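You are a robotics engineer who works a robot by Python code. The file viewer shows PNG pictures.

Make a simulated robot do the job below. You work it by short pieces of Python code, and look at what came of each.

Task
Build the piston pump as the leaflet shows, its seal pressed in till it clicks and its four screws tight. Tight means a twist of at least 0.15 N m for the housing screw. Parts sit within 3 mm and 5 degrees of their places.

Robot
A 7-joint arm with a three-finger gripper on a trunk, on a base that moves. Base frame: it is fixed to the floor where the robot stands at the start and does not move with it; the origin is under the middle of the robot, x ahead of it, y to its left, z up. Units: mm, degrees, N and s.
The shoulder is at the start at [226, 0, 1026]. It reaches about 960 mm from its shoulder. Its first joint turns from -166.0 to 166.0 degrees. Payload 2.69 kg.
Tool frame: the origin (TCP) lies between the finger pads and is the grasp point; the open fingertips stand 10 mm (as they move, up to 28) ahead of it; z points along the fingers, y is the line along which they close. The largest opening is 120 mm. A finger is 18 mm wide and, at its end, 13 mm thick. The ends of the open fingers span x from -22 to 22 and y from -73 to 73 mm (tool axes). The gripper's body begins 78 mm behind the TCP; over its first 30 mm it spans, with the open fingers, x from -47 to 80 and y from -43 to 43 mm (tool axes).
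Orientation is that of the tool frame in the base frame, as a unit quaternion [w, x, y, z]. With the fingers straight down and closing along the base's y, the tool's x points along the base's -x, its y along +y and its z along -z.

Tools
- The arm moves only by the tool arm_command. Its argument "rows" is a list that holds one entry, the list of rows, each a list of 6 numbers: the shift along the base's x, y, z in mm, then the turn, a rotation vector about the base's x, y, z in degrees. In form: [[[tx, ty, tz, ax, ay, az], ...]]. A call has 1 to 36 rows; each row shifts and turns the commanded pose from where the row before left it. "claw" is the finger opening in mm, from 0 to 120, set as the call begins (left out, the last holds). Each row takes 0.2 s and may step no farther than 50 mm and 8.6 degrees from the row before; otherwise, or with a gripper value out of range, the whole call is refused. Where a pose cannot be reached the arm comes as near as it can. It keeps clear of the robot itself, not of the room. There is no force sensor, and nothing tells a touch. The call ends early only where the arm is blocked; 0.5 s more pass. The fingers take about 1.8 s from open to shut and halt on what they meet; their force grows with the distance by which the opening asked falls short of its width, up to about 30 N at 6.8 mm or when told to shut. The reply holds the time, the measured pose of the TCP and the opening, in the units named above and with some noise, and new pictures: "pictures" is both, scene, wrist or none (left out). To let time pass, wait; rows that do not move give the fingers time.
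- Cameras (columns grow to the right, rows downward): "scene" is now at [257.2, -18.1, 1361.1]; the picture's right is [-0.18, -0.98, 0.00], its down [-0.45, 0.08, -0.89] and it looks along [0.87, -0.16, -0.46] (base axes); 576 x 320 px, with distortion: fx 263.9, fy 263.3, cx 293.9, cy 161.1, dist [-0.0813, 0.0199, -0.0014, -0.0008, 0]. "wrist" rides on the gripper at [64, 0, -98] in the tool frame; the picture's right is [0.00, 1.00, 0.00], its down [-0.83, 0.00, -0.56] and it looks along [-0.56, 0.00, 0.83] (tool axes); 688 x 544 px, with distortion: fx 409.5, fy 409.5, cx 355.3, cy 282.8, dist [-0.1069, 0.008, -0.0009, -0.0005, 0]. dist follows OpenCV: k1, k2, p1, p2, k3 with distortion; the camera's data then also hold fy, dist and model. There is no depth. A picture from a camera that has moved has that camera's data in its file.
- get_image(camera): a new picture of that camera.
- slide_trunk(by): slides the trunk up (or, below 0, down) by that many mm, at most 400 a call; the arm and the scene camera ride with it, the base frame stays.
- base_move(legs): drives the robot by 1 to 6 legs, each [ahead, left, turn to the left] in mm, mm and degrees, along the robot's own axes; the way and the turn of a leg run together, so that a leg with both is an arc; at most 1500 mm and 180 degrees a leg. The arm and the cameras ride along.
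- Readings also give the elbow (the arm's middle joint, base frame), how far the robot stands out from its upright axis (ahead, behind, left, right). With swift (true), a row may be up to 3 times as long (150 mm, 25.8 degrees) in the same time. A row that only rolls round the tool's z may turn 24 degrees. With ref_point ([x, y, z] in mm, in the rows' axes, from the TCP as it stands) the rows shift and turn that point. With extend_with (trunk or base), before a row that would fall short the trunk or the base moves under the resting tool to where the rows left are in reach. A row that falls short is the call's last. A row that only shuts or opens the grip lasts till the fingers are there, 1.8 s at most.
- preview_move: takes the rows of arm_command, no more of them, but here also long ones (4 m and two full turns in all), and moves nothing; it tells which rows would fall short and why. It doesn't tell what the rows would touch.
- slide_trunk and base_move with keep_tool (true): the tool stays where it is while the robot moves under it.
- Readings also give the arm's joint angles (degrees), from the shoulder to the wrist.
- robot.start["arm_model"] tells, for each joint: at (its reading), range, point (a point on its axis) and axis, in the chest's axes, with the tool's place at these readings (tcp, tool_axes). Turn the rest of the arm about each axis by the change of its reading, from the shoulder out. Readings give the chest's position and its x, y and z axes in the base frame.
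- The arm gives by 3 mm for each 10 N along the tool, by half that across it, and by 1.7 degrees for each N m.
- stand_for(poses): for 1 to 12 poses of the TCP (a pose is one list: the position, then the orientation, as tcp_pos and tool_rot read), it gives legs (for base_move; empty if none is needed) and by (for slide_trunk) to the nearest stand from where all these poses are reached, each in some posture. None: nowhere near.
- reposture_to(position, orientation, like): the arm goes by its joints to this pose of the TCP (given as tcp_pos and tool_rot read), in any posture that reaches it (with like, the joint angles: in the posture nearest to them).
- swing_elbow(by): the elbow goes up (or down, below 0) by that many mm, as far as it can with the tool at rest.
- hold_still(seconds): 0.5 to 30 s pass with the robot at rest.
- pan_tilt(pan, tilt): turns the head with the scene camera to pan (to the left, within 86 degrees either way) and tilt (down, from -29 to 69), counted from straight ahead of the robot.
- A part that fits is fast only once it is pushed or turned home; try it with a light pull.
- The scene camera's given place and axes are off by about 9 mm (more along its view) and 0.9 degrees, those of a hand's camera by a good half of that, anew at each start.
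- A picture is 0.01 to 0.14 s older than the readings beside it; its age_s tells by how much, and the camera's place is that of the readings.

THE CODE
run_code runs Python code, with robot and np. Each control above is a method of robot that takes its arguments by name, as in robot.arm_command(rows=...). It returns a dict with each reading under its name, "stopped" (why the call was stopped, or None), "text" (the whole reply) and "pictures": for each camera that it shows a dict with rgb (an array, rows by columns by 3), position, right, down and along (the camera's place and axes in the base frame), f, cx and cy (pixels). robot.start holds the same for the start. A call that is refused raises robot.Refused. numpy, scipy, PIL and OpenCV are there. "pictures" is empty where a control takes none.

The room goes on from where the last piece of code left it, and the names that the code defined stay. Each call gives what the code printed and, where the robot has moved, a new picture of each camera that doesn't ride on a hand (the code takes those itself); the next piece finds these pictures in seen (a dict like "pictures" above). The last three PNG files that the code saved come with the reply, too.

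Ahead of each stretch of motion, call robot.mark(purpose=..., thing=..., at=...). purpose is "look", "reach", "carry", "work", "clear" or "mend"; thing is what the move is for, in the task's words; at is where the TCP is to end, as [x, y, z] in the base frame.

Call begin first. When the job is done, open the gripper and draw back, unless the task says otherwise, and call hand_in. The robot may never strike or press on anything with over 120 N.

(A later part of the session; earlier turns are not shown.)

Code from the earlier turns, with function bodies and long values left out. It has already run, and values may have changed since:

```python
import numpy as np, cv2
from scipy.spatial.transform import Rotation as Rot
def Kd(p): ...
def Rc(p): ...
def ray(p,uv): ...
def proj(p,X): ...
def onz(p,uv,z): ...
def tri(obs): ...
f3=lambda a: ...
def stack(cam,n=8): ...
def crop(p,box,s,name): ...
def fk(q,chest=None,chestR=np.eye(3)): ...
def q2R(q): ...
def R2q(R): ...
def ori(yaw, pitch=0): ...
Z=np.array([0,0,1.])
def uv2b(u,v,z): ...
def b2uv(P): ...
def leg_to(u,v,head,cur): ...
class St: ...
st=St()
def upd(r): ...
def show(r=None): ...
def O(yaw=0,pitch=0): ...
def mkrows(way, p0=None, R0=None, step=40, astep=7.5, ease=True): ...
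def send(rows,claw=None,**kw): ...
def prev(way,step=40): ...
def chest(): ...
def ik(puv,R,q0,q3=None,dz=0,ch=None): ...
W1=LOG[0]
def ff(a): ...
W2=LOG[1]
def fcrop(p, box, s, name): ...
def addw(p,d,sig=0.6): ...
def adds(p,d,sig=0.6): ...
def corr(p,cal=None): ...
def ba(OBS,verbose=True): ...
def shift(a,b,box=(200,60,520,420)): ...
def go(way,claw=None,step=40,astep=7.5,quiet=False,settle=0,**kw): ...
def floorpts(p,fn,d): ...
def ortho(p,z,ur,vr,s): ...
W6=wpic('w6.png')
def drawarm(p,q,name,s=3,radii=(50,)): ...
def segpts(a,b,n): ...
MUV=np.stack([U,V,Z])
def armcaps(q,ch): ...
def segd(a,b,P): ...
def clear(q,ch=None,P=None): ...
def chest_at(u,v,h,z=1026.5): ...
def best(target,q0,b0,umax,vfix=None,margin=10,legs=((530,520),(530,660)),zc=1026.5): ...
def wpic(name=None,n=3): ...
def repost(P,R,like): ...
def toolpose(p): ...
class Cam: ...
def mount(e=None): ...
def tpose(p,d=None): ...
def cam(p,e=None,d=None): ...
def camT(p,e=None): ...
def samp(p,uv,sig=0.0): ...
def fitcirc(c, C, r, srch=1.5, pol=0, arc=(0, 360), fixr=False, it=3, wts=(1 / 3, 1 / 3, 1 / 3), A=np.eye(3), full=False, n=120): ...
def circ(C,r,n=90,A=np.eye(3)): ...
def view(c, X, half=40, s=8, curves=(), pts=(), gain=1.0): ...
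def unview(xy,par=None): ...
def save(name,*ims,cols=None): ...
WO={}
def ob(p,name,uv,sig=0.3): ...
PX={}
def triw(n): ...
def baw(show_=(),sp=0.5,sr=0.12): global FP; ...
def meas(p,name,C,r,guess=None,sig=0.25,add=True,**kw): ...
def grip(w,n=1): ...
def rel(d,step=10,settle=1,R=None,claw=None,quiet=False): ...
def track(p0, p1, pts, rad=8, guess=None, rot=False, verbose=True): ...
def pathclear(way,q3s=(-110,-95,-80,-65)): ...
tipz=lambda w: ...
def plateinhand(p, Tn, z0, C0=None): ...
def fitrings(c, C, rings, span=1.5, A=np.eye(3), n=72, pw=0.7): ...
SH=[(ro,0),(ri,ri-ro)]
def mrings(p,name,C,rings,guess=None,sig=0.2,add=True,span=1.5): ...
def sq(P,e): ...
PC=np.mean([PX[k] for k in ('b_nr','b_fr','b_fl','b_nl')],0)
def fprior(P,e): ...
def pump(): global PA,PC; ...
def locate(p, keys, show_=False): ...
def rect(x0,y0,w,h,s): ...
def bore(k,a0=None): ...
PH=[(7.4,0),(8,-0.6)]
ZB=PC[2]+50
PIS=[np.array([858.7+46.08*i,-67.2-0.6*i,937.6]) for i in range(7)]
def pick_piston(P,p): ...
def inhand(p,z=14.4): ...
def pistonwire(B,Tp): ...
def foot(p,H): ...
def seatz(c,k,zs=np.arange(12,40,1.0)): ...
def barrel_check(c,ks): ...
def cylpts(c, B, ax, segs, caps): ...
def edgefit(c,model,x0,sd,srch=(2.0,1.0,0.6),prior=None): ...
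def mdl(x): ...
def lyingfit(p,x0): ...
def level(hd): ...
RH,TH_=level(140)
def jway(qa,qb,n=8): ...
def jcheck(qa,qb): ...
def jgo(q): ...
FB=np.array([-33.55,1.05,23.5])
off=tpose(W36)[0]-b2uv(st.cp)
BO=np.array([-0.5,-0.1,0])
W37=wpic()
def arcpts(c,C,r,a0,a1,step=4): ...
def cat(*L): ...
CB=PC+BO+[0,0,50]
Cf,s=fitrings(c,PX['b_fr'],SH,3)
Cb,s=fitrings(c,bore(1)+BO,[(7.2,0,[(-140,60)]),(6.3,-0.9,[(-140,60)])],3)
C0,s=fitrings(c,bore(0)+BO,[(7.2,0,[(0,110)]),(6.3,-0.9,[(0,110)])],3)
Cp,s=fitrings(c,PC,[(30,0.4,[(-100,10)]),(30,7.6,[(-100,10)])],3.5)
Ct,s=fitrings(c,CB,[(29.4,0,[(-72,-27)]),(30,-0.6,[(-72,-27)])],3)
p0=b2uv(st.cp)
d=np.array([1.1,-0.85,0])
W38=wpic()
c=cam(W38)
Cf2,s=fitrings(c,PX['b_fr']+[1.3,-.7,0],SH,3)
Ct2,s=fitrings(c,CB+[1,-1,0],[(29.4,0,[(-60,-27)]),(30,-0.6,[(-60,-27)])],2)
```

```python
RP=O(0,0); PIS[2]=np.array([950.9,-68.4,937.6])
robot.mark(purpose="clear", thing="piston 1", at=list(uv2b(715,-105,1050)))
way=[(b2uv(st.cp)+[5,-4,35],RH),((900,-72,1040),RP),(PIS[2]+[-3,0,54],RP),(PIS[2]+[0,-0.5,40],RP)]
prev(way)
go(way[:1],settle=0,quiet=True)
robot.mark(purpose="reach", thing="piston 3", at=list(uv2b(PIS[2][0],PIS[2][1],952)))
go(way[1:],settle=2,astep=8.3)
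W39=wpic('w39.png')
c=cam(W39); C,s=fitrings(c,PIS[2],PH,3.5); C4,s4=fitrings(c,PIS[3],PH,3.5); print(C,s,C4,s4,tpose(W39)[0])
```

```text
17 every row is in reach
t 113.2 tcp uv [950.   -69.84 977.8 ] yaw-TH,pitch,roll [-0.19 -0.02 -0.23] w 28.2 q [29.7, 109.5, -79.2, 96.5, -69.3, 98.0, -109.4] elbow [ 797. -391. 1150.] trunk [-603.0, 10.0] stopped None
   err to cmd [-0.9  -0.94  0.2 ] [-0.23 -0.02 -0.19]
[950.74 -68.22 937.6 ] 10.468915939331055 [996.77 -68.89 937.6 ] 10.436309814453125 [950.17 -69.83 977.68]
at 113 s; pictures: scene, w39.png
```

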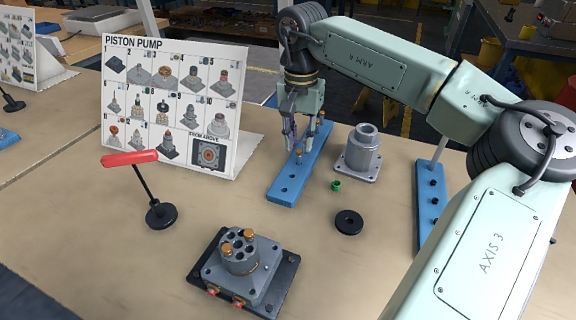

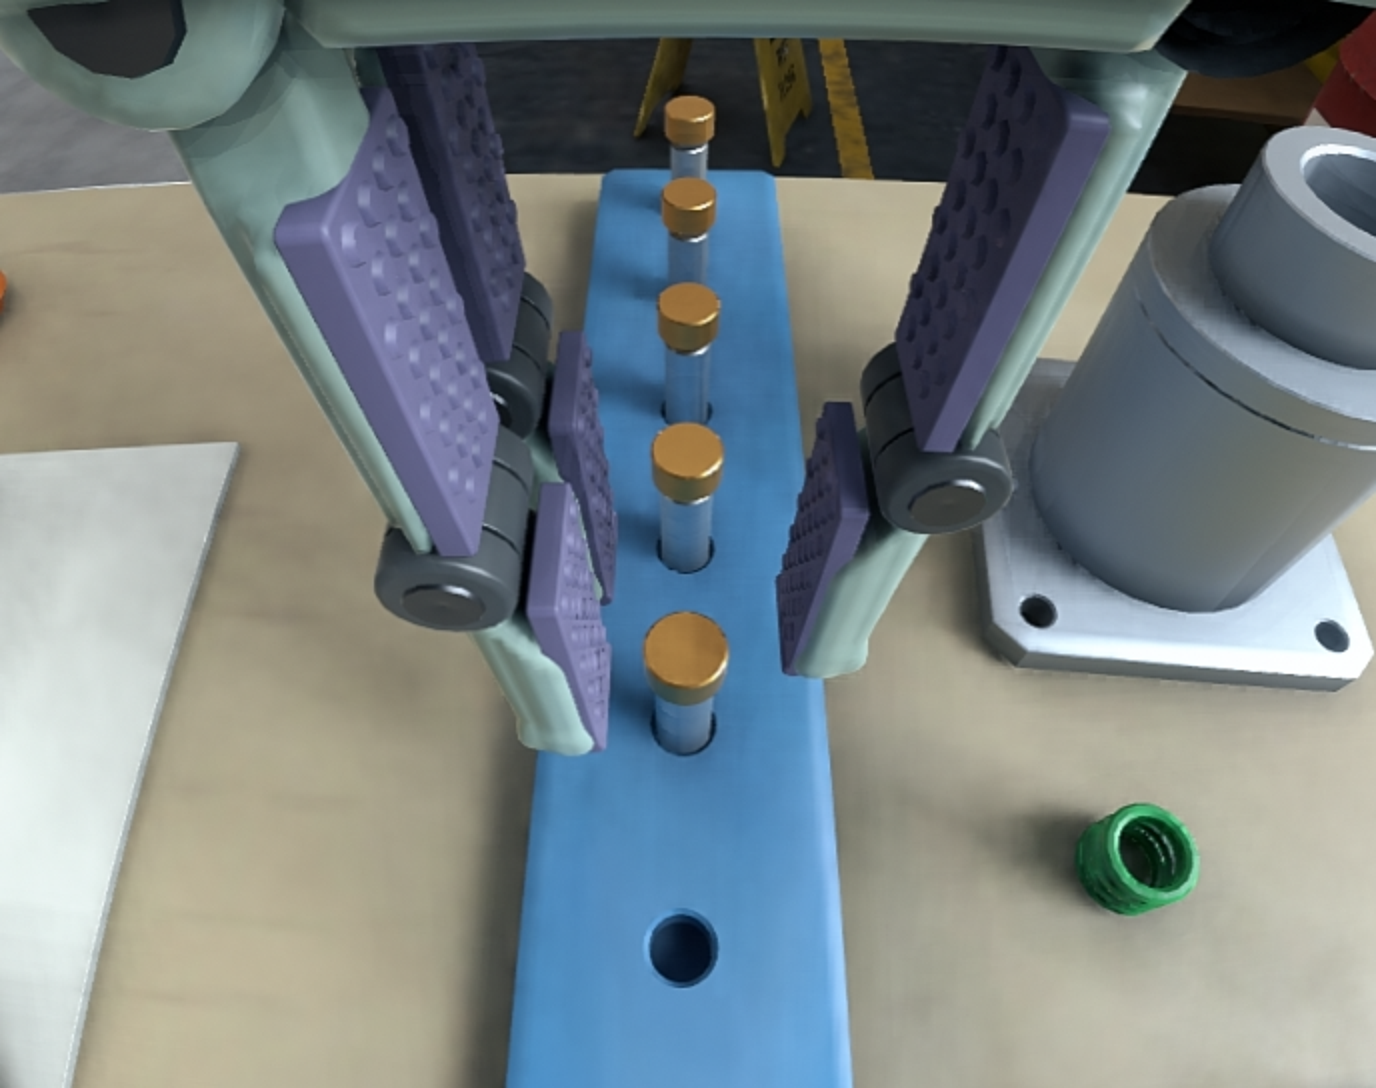

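```python
def piston_up(i,p,k):
    c=cam(p); C,s=fitrings(c,PIS[i],PH,3.5); off=tpose(p)[0]-b2uv(p['cp'])
    assert s>8 and np.linalg.norm(C-PIS[i])<3.5,(C,s)
    g=C+[0,-0.6,-13+27.4]-off
    go([(g+[0,0,14],RP),(g,RP)],step=12,settle=0,quiet=True)
    grip(10)
    robot.mark(purpose="carry", thing="piston %d"%(i+1), at=list(uv2b(*(bore(k)+[0,0,46]))))
    rel((0,0,26),step=8,settle=0,quiet=True)
    a=wpic(n=2); Hh,s=inhand(a); F,s2,ys=foot(a,Hh); print('head',Hh,round(s,1),'foot',F,round(s2,1),'w',st.w)
    ct=camT(a); im=view(ct,(0,0,40),(40,65),6,[circ(Hh,7.4,40),circ(F-[0,0,.6],6,40)])
    assert 13<st.w<15.5 and np.linalg.norm((F-Hh)[:2])<2.5
    p0=b2uv(st.cp); T=MUV@RP.as_matrix(); P=bore(k)+BO+[0,0,22]-T@F-OFFP
    go([(p0+[0,0,20],RP),((p0[0]-60,p0[1],1055),RP),(P+[40,0,6],RP),(P,RP)],step=36,settle=2,quiet=True)
    return Hh,F,im
OFFP=np.array([0,0,-0.5])
Hh,F,im=piston_up(2,W39,2); show()
W40=wpic('w40.png'); save('a.png',im)
```

```text
grip 14.1 t 115.6 err [-0.3  -0.53 -0.52]
head [ 0.89  0.64 14.4 ] 10.4 foot [ 1.17 -0.05 67.7 ] 17.6 w 14.1
t 119.5 tcp uv [ 691.61  -66.75 1060.3 ] yaw-TH,pitch,roll [-0.19 -0.02 -0.23] w 14.1 q [33.2, 115.5, -51.5, 126.3, -46.1, 101.6, -72.7] elbow [ 771. -405. 1203.] trunk [-603.0, 10.0] stopped None
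at 119 s; pictures: scene, w40.png, a.png
```

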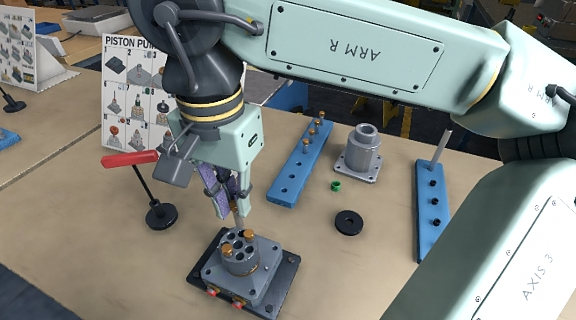

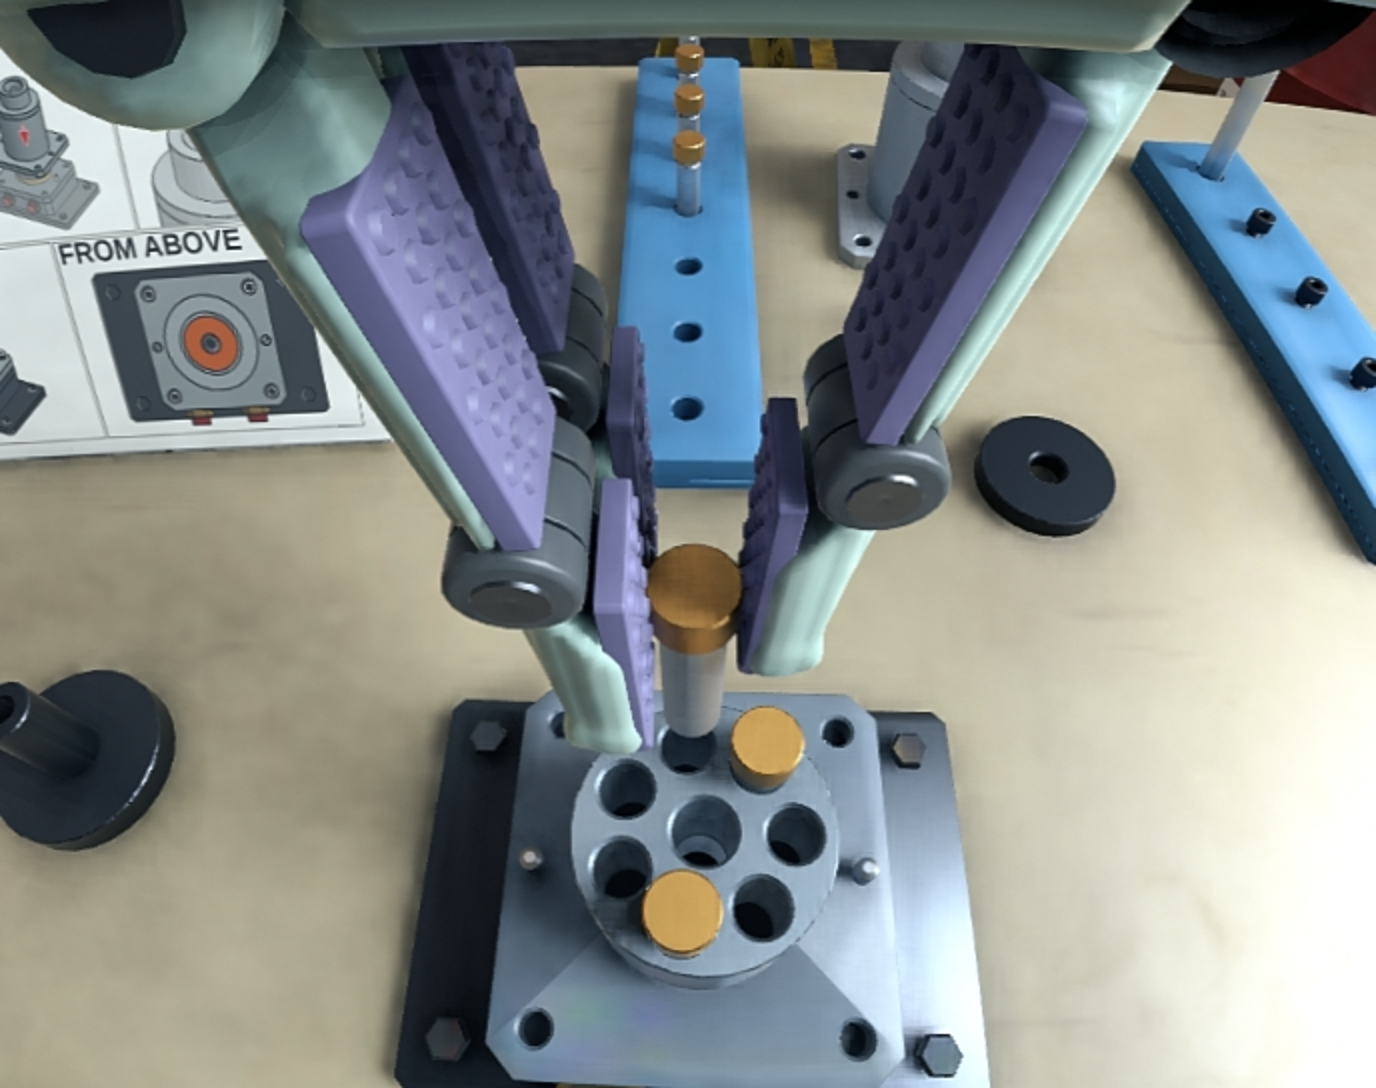

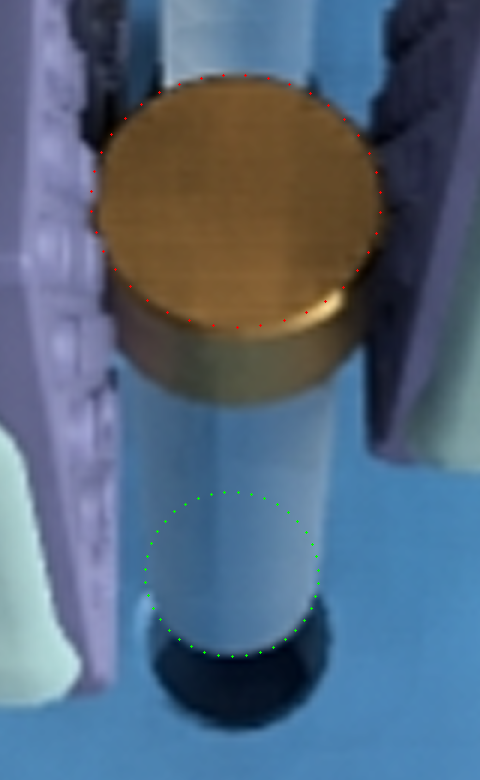

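```python
FILLED=[5,1]; BX=np.array([-0.5,-0.1,-0.3])
def borex(k):
    return PC+np.r_[(bore(k)-PC)[:2]@Rot.from_euler('z',BX[2],degrees=True).as_matrix()[:2,:2].T+BX[:2],50]
def piston_in(p,Hh,F,k,ks,i):
    global BX,OFFP
    locate(p,('b_nl','b_nr')); c=cam(p); t,R=tpose(p); OFFP=t-b2uv(p['cp'])
    H2,s=inhand(p); assert np.linalg.norm(H2-Hh)<0.6,(H2,Hh)
    if len(ks)>=2:
        x=barrel_check(c,ks); assert np.abs(x[:2]).max()<1.3 and abs(x[2])<4; BX=x
    e=t+R@(F-[0.3,0,0])-borex(k); print('foot - bore',e)
    p0=b2uv(st.cp)-[e[0],e[1],0]
    go([(p0-[0,0,8],RP),(p0-[0,0,e[2]-3],RP)],step=12,settle=0,quiet=True)
    go([(p0-[0,0,e[2]+5],RP)],step=4,settle=0,quiet=True)
    a=wpic(n=1); locate(a,('b_nl','b_nr')); t,R=tpose(a); H2,s=inhand(a); e2=t+R@F-borex(k); print('entered',e2,'head shift',H2-Hh)
    assert e2[2]<-3.5 and np.linalg.norm(H2-Hh)<0.7
    rel((0,0,-(t[2]-27.4-(ZB+17.3+1.8))),step=10,settle=0,quiet=True)
    robot.mark(purpose="clear", thing="piston %d"%(i+1), at=list(uv2b(*(bore(k)+[0,0,70]))))
    grip(28)
    b=wpic(n=2); locate(b,('b_nl','b_nr')); c=cam(b); C,s=fitrings(c,borex(k)+[0,0,17.3],PH,1.5); print('seated head offset',C-borex(k),round(s,1))
    FILLED.append(k)
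    return view(c,PC+[0,0,60],(110,110),4,[circ(borex(j)+[0,0,17.3],7.4,30) for j in FILLED])
im=piston_in(W40,Hh,F,2,(0,3,6),2); save('a.png',im)
```

```text
locate [-0.15  0.09  0.29  0.    0.   -0.1 ] res px 0.03340236694566556 tool-cmd [-0.32 -0.82  0.68]
barrel shift, turn [-0.67 -0.24 -0.65] res 0.13
foot - bore [ 0.07 -0.62 23.18]
locate [-0.2  -0.21  0.04 -0.    0.   -0.12] res px 0.03608153520360702 tool-cmd [-0.36 -0.71  0.39]
entered [-0.23  0.17 -5.29] head shift [-0.02 -0.08  0.  ]
grip 28.3 t 122.8 err [-0.16 -0.8   2.73]
locate [ 0.59 -0.15  0.25 -0.   -0.   -0.11] res px 0.03437519773507347 tool-cmd [ 0.7  -0.87  1.79]
seated head offset [ 0.24  0.13 17.3 ] 12.4
at 123 s; pictures: scene, a.png
```

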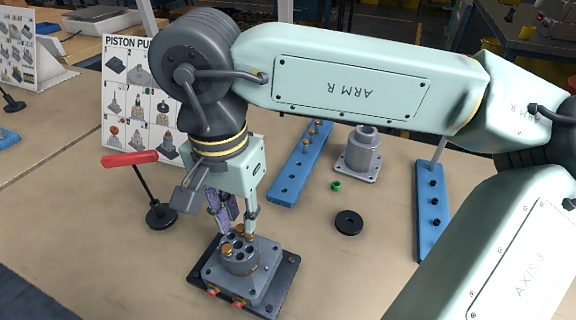

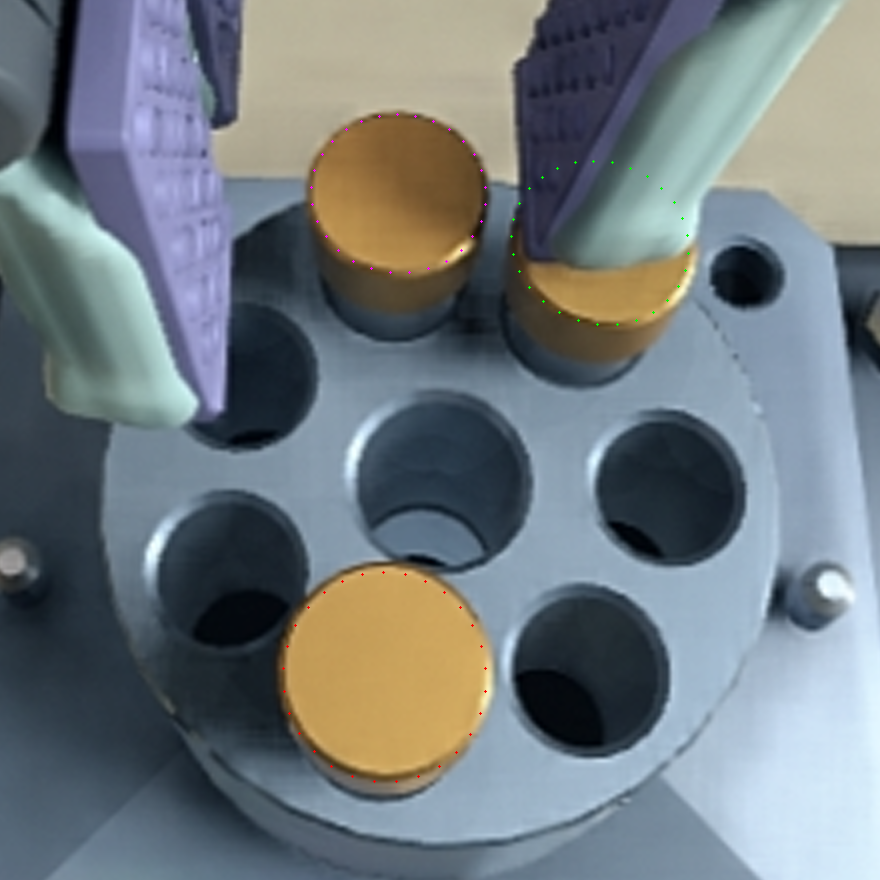

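```python
def piston_in(p,Hh,F,k,ks,i):
    global BX,OFFP
    locate(p,('b_nl','b_nr')); c=cam(p); t,R=tpose(p); OFFP=t-b2uv(p['cp'])
    H2,s=inhand(p); assert np.linalg.norm(H2-Hh)<0.6,(H2,Hh)
    if len(ks)>=2:
        x=barrel_check(c,ks); assert np.abs(x[:2]).max()<1.3 and abs(x[2])<4; BX=x
    e=t+R@(F-[0.3,0,0])-borex(k); print('foot - bore',e)
    p0=b2uv(st.cp)-[e[0],e[1],0]
    rows=mkrows([(uv2b(*(p0-[0,0,8])),RP),(uv2b(*(p0-[0,0,e[2]-3])),RP)],step=12,ease=False)+[[0,0,-4.,0,0,0]]*2
    send(rows)
    a=wpic(n=1); locate(a,('b_nl','b_nr')); t,R=tpose(a); H2,s=inhand(a); e2=t+R@F-borex(k); print('entered',e2,'head shift',H2-Hh)
    assert e2[2]<-3.5 and np.linalg.norm(H2-Hh)<0.7
    rel((0,0,-(t[2]-27.4-(ZB+17.3+4.3))),step=10,settle=0,quiet=True)
    robot.mark(purpose="clear", thing="piston %d"%(i+1), at=list(uv2b(*(bore(k)+[0,0,70]))))
    grip(28)
    b=wpic(n=2); locate(b,('b_nl','b_nr')); c=cam(b); C,s=fitrings(c,borex(k)+[0,0,17.3],PH,1.5); print('seated head offset',C-borex(k),round(s,1))
    FILLED.append(k)
    return view(c,PC+[0,0,60],(110,110),4,[circ(borex(j)+[0,0,17.3],7.4,30) for j in FILLED])
def piston_hover(i):
    robot.mark(purpose="reach", thing="piston %d"%(i+1), at=list(uv2b(PIS[i][0],PIS[i][1],952)))
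    p0=b2uv(st.cp)
    go([(p0+[3,0,14],RP),(p0+[60,0,14],RP),(PIS[i]+[-25,0,58],RP),(PIS[i]+[0,0,40],RP)],step=45,settle=2,quiet=True)
    return wpic(n=2)
PIS=[np.array([858.7+46.05*i,-67.1-0.6*i,937.6]) for i in range(7)]
p=piston_hover(3); Hh,F,im1=piston_up(3,p,3); im2=piston_in(wpic(),Hh,F,3,(0,4,6),3); save('a.png',im1,im2)
```

```text
grip 14.0 t 127.5 err [ 1.25 -0.76  0.35]
head [ 0.18  0.74 14.4 ] 9.0 foot [ 0.53 -0.04 67.7 ] 17.1 w 14.0
locate [ 0.26  0.   -0.39  0.   -0.01 -0.09] res px 0.03136360074967115 tool-cmd [ 0.13 -1.31  0.38]
barrel shift, turn [-0.77 -0.22 -0.56] res 0.12
foot - bore [ 0.84 -0.41 21.7 ]
locate [ 0.53 -0.27 -0.21 -0.   -0.01 -0.11] res px 0.03751935126803119 tool-cmd [ 0.02 -1.17  0.17]
entered [-0.39  0.09 -5.21] head shift [0.1  0.06 0.  ]
grip 27.9 t 134.2 err [ 0.64 -0.5   0.12]
locate [-0.21 -0.73 -0.34 -0.    0.   -0.14] res px 0.044437806239699285 tool-cmd [ 0.11 -1.29  0.1 ]
seated head offset [ 0.35  0.12 17.3 ] 10.0
at 134 s; pictures: scene, a.png
```

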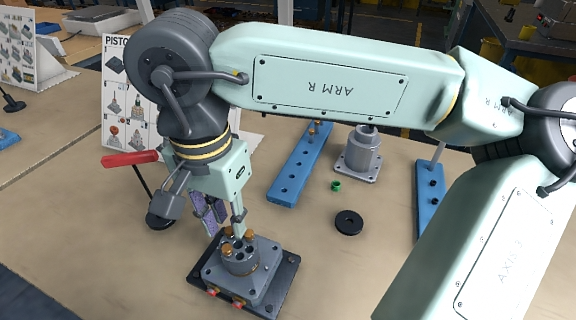

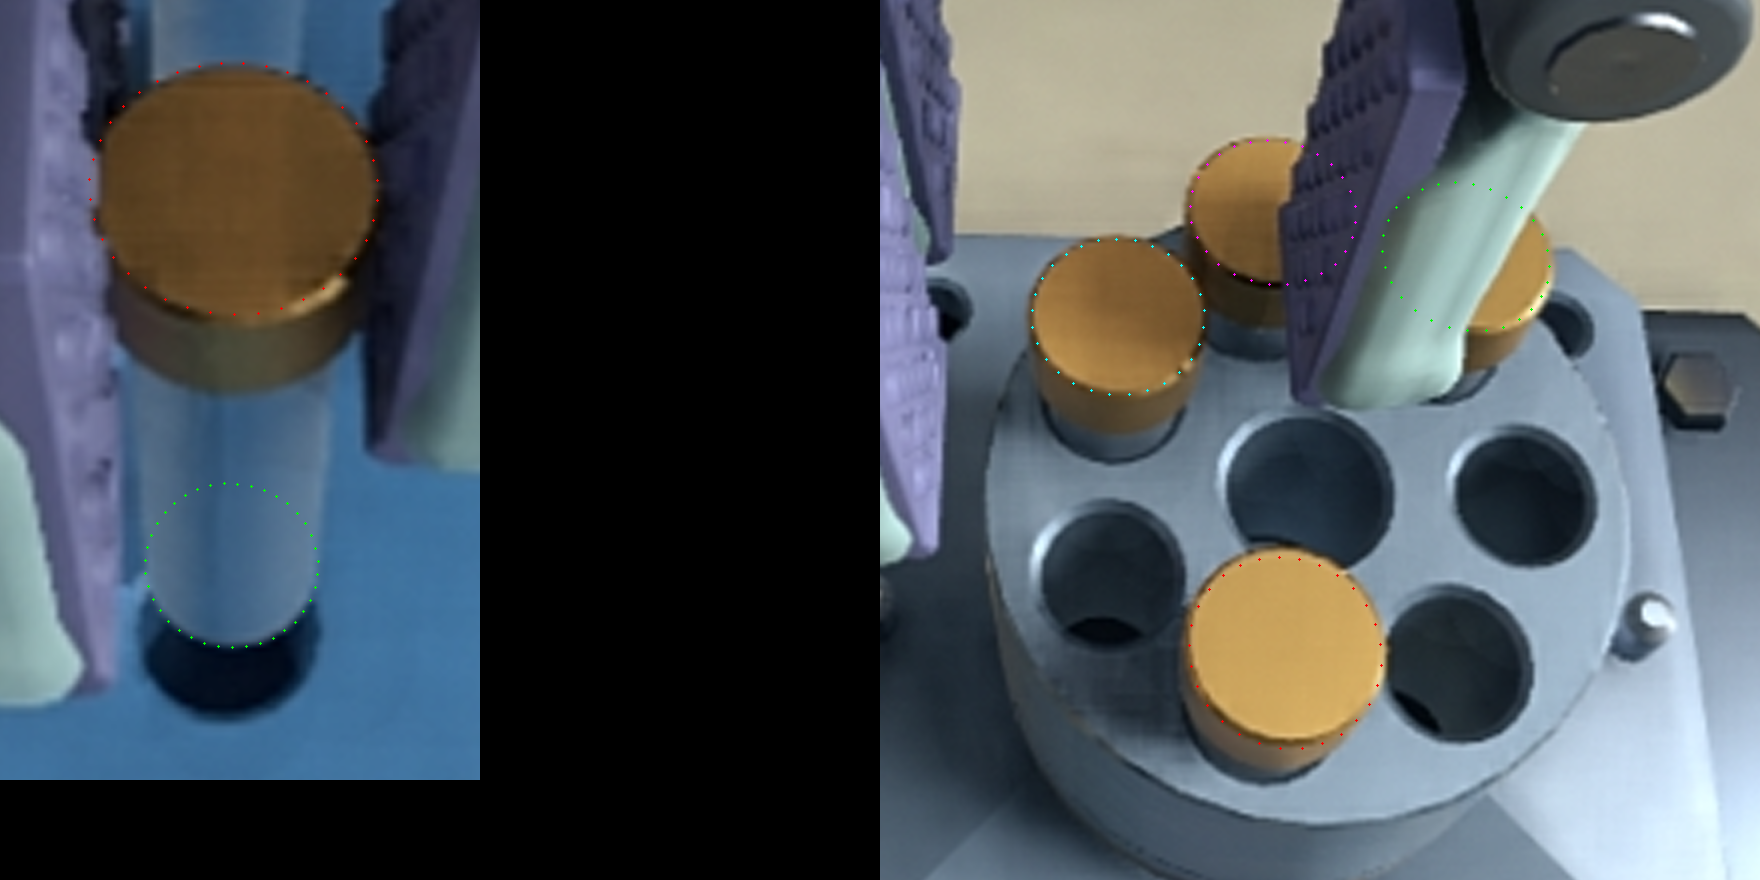

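```python
p=piston_hover(4); Hh,F,im1=piston_up(4,p,0); pp=wpic(); im3=view(camT(pp),(15,0,70),(110,110),4); im2=piston_in(pp,Hh,F,0,(),4); save('a.png',im1,im2);save('b.png',im3)
```

```text
grip 14.2 t 139.1 err [-0.94 -0.49  1.08]
head [ 0.81  0.78 14.4 ] 9.1 foot [ 0.85  0.31 67.7 ] 16.9 w 14.2
locate [-0.1   0.71  0.94  0.02  0.01 -0.11] res px 0.03759228892707256 tool-cmd [-0.46  0.45  0.99]
foot - bore [ 0.18  1.64 22.61]
locate [-0.46  0.24  0.18  0.01  0.01 -0.11] res px 0.03563123906477017 tool-cmd [-0.37  0.14  0.34]
entered [-0.21 -0.24 -5.65] head shift [ 0.07 -0.06  0.  ]
grip 28.2 t 146.5 err [ 0.44  0.54 -0.11]
locate [-0.48  0.09  0.29  0.01  0.01 -0.11] res px 0.03590244298010248 tool-cmd [-0.24  0.29  0.28]
seated head offset [ 0.36 -0.24 17.3 ] 11.3
at 147 s; pictures: scene, a.png, b.png
```

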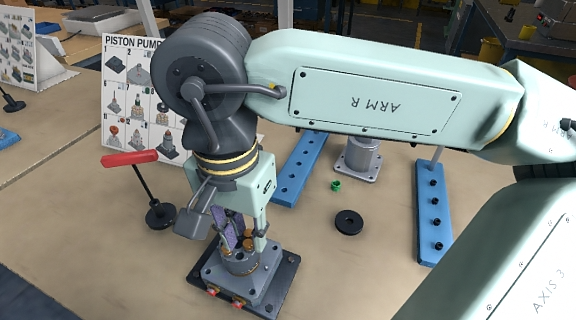

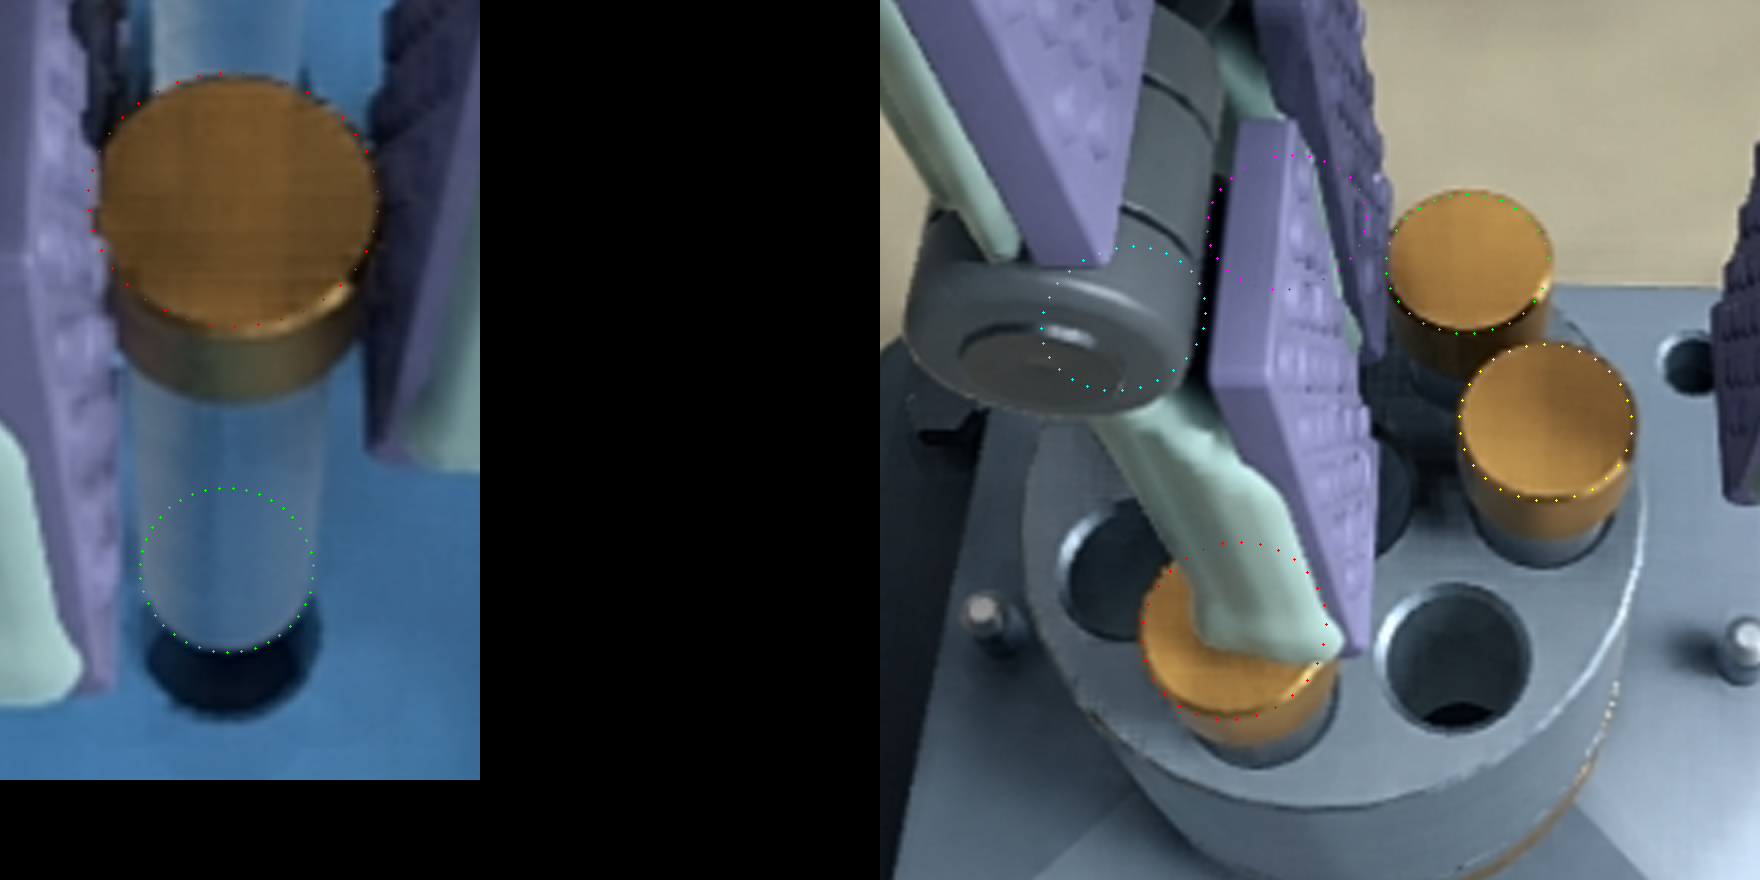

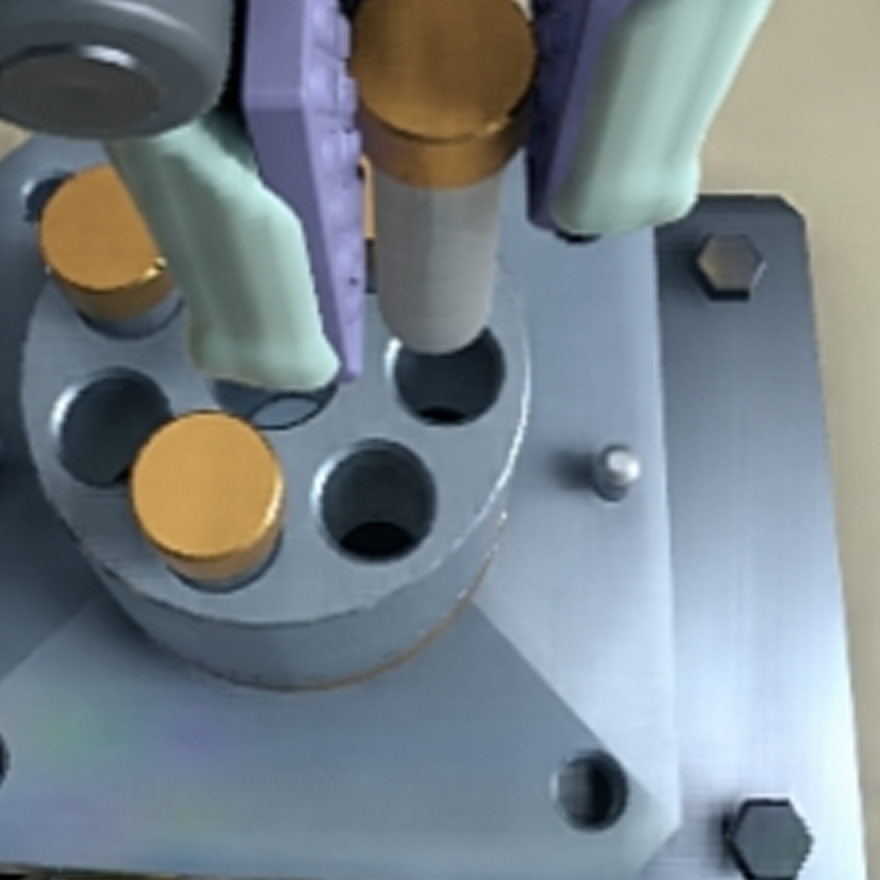

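```python
OFFP=np.array([0,-1.0,0.4])
p=piston_hover(5); Hh,F,im1=piston_up(5,p,4); pp=wpic(); im2=piston_in(pp,Hh,F,4,(),5); save('a.png',im1,im2)
```

```text
grip 14.4 t 151.5 err [-0.61  0.96  0.52]
head [ 0.57  0.76 14.4 ] 9.9 foot [ 0.72 -0.29 67.7 ] 16.3 w 14.4
locate [ 0.21  0.35  0.2   0.01 -0.   -0.08] res px 0.028377999162529477 tool-cmd [0.36 0.38 0.47]
foot - bore [ 0.66  1.38 22.07]
locate [ 0.24  0.25 -0.1   0.01 -0.   -0.06] res px 0.01896859496358161 tool-cmd [ 0.16  0.17 -0.01]
entered [-0.35 -0.16 -5.48] head shift [-0.01 -0.01  0.  ]
grip 28.1 t 159.3 err [0.01 0.1  0.94]
locate [ 0.06 -0.08 -0.34  0.   -0.   -0.07] res px 0.023625577284917657 tool-cmd [0.16 0.06 0.22]
seated head offset [ 0.42  0.07 17.3 ] 10.7
at 159 s; pictures: scene, a.png
```

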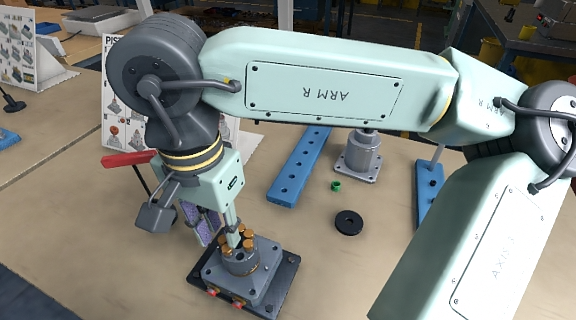

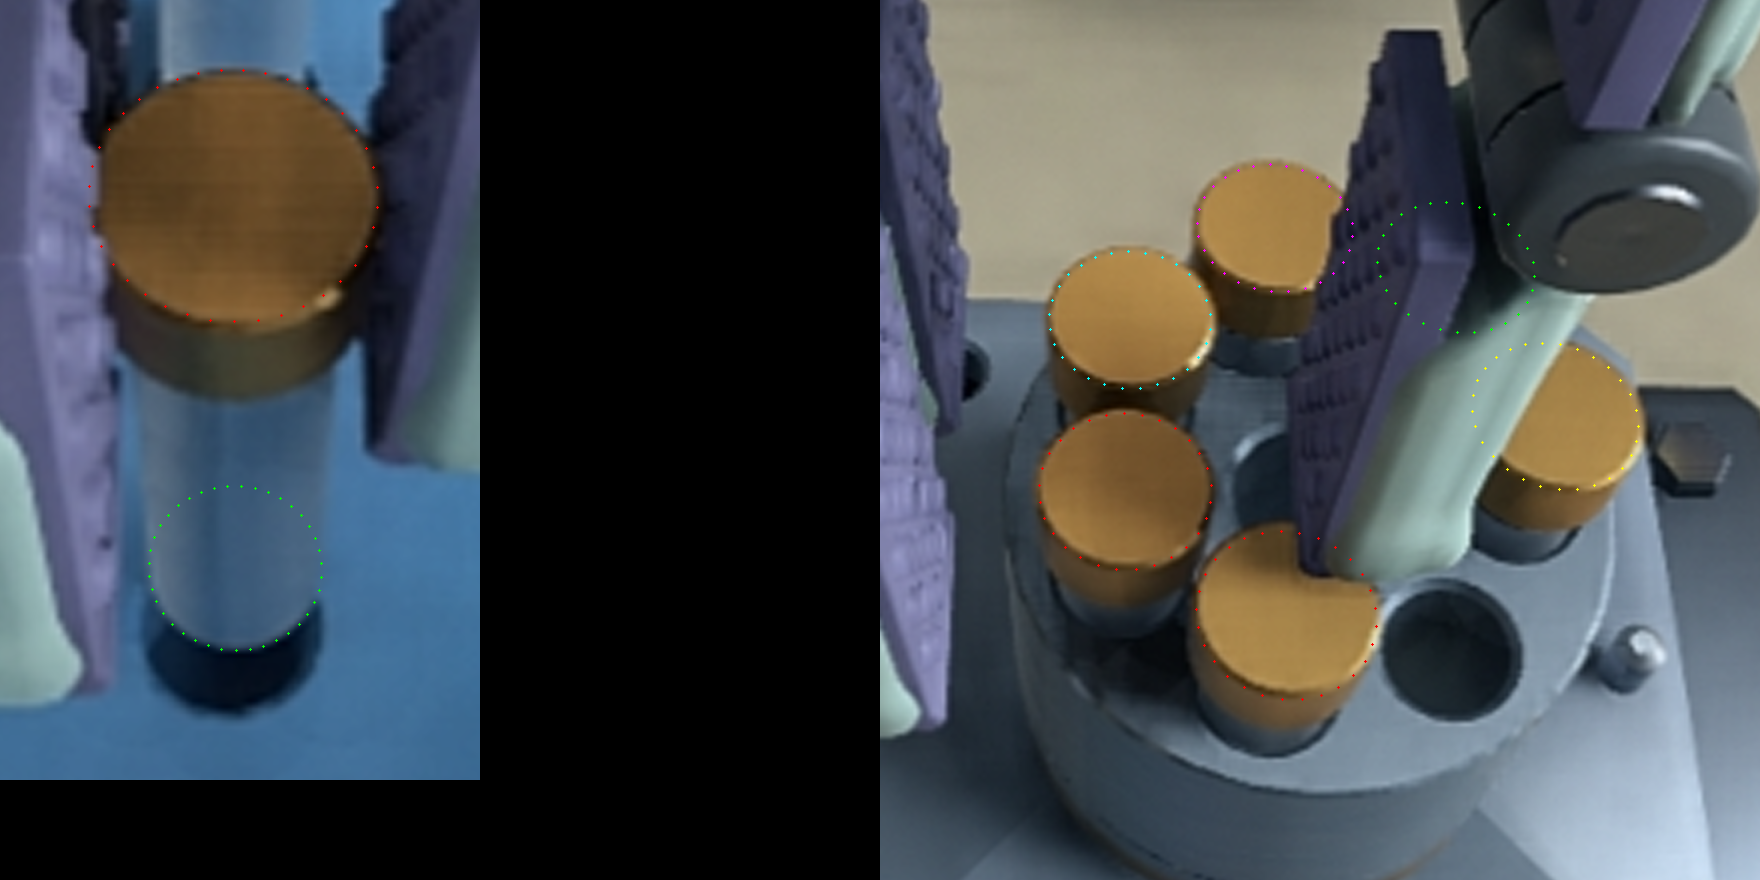

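```python
OFFP=np.array([0,0.2,0.4])
prev([((1135,-71,980),RP),((1135,-71,950),RP),((1135,-71,1000),RP),((1075,-71,1055),RP)])
p=piston_hover(6); show(); Hh,F,im1=piston_up(6,p,6); pp=wpic(); im2=piston_in(pp,Hh,F,6,(),6); save('a.png',im1,im2)
```

```text
17 every row is in reach
t 162.3 tcp uv [1132.37  -69.96  978.3 ] yaw-TH,pitch,roll [-0.19 -0.11  0.01] w 28.5 q [6.0, 105.5, -86.5, 42.0, -81.9, 103.9, -142.0] elbow [ 836. -259. 1122.] trunk [-603.0, 10.0] stopped None
grip 14.6 t 164.5 err [-0.01  0.66  0.05]
head [ 0.93  0.53 14.4 ] 10.2 foot [ 1.19  0.38 67.7 ] 16.7 w 14.6
locate [-0.03 -0.08 -0.22  0.   -0.   -0.1 ] res px 0.03798197869650721 tool-cmd [-0.46  0.63 -0.78]
foot - bore [ 0.24  0.34 20.82]
locate [ 0.36  0.29  0.65  0.01 -0.   -0.1 ] res px 0.03543999454166169 tool-cmd [-0.04  0.66 -0.22]
entered [ 0.08  0.02 -4.43] head shift [-0.14  0.01  0.  ]
grip 28.5 t 172.4 err [-0.76  1.51 -0.67]
locate [-0.07  0.32  0.38  0.01  0.   -0.08] res px 0.026765400520616822 tool-cmd [-0.19  0.74 -0.08]
seated head offset [ 0.38  0.28 17.3 ] 12.0
at 172 s; pictures: scene, a.png
```

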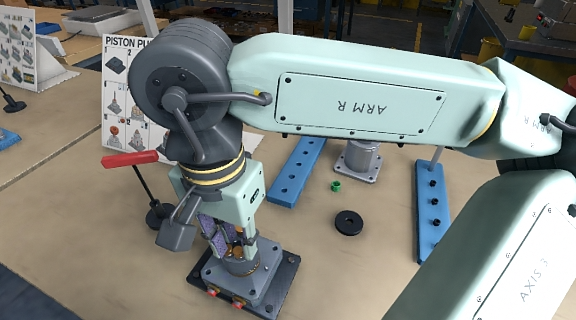

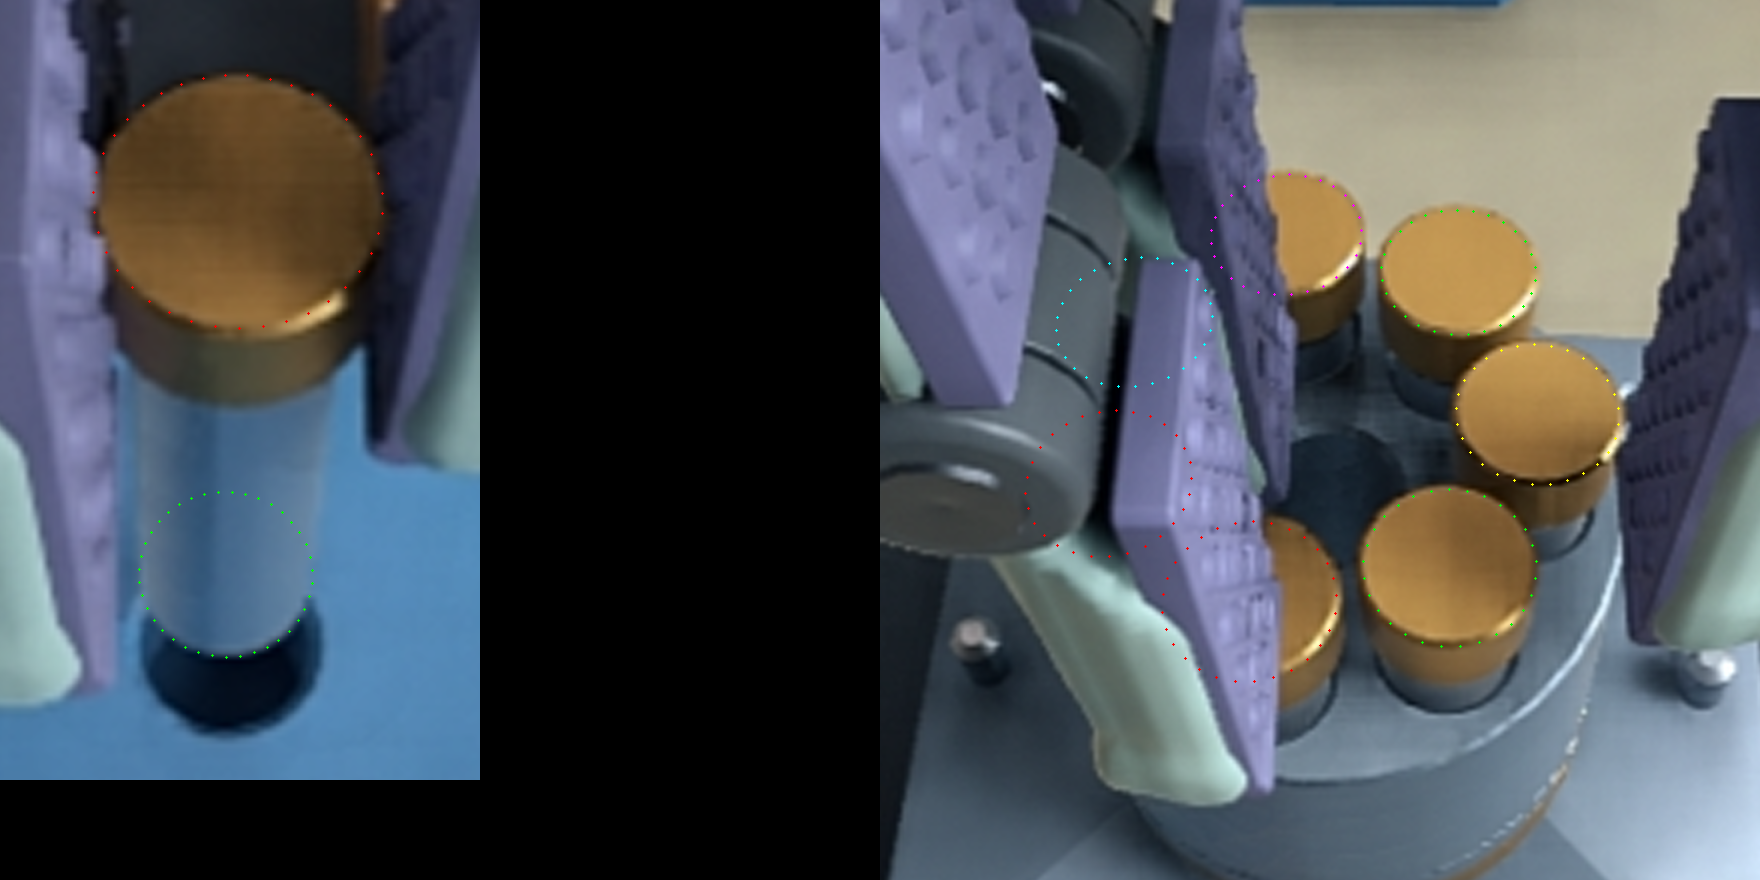

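```python
ob(W1,'shf',ff((533,266)),1.0); ob(W6,'shf',ff((1148,962)),1.0); ob(W40,'shf',ff((1212,174)),1.0); ob(W2,'shf',ff((1076,545)),2.0)
ob(W1,'shs',ff((502,88)),1.0); ob(W6,'shs',ff((1372,768)),2.0); ob(W2,'shs',ff((1180,372)),2.0)
SF=triw('shf'); SS=triw('shs'); print(SF,SS)
c=cam(W2); v=c.ray(ff((1203,330))); s_=((SF-c.t)[:2]@v[:2])/(v[:2]@v[:2]); print('top',c.t+s_*v)
for k in [k for k in WO if k[1] in('shs','shf')]: WO.pop(k)
p0=b2uv(st.cp)
way=[(p0+[5,0,30],RP),((715,-75,1060),RP)]; way2=[((900,-280,1095),RP),((SF[0]-8,SF[1],1085),RP)]
prev(way+way2+[((SF[0],SF[1],998),RP),((SF[0],SF[1],1035),RP),((900,-290,1090),RP),((700,-100,1112),RP),((671,-69,1112),RP),((671,-69,1028),RP)])
```

```text
[1049.84 -377.04  894.92] [1051.45 -376.69 1011.08]
top [1050.33 -376.25 1034.24]
33 every row is in reach
at 172 s; pictures: scene
```

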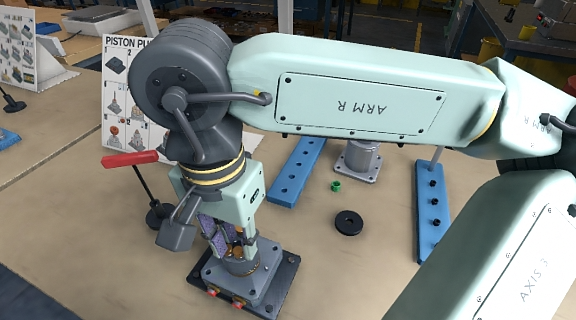

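```python
robot.mark(purpose="reach", thing="shaft", at=list(uv2b(1050,-377,993)))
go([(p0+[3,0,14],RP),((685,-72,1055),RP)],settle=1,claw=34,quiet=True)
W41=wpic(); locate(W41,('b_nl','b_nr')); c=cam(W41)
Hs=np.array([fitrings(c,borex(k)+[0,0,18],PH,1.5)[0]-borex(k) for k in range(7)]); print(Hs)
save('a.png',view(c,PC+[0,0,60],(110,110),4,[circ(borex(j)+[0,0,18],7.4,30) for j in range(7)]+[circ(PC+[BX[0],BX[1],50],8.3,30)]))
go([((900,-280,1090),RP),((SF[0]-6,SF[1],1078),RP)],settle=2)
W42=wpic('w42.png')
```

```text
locate [ 0.27  0.61 -0.54  0.01 -0.01 -0.09] res px 0.024456085711875634 tool-cmd [-0.02  0.31 -0.89]
[[-0.02  0.04 18.  ]
 [-0.06  0.12 18.  ]
 [-0.02  0.14 18.  ]
 [ 0.09  0.1  18.  ]
 [ 0.09  0.15 18.  ]
 [ 0.45 -0.2  18.  ]
 [ 0.01  0.2  18.  ]]
t 176.6 tcp uv [1041.63 -376.62 1078.9 ] yaw-TH,pitch,roll [-0.19 -0.11  0.01] w 34.2 q [49.8, 112.2, -74.4, 68.2, -73.8, 112.0, -154.9] elbow [ 730. -486. 1169.] trunk [-603.0, 10.0] stopped None
   err to cmd [-2.22  0.42  0.9 ] [-0.01  0.11 -0.19]
at 177 s; pictures: scene, a.png, w42.png
```

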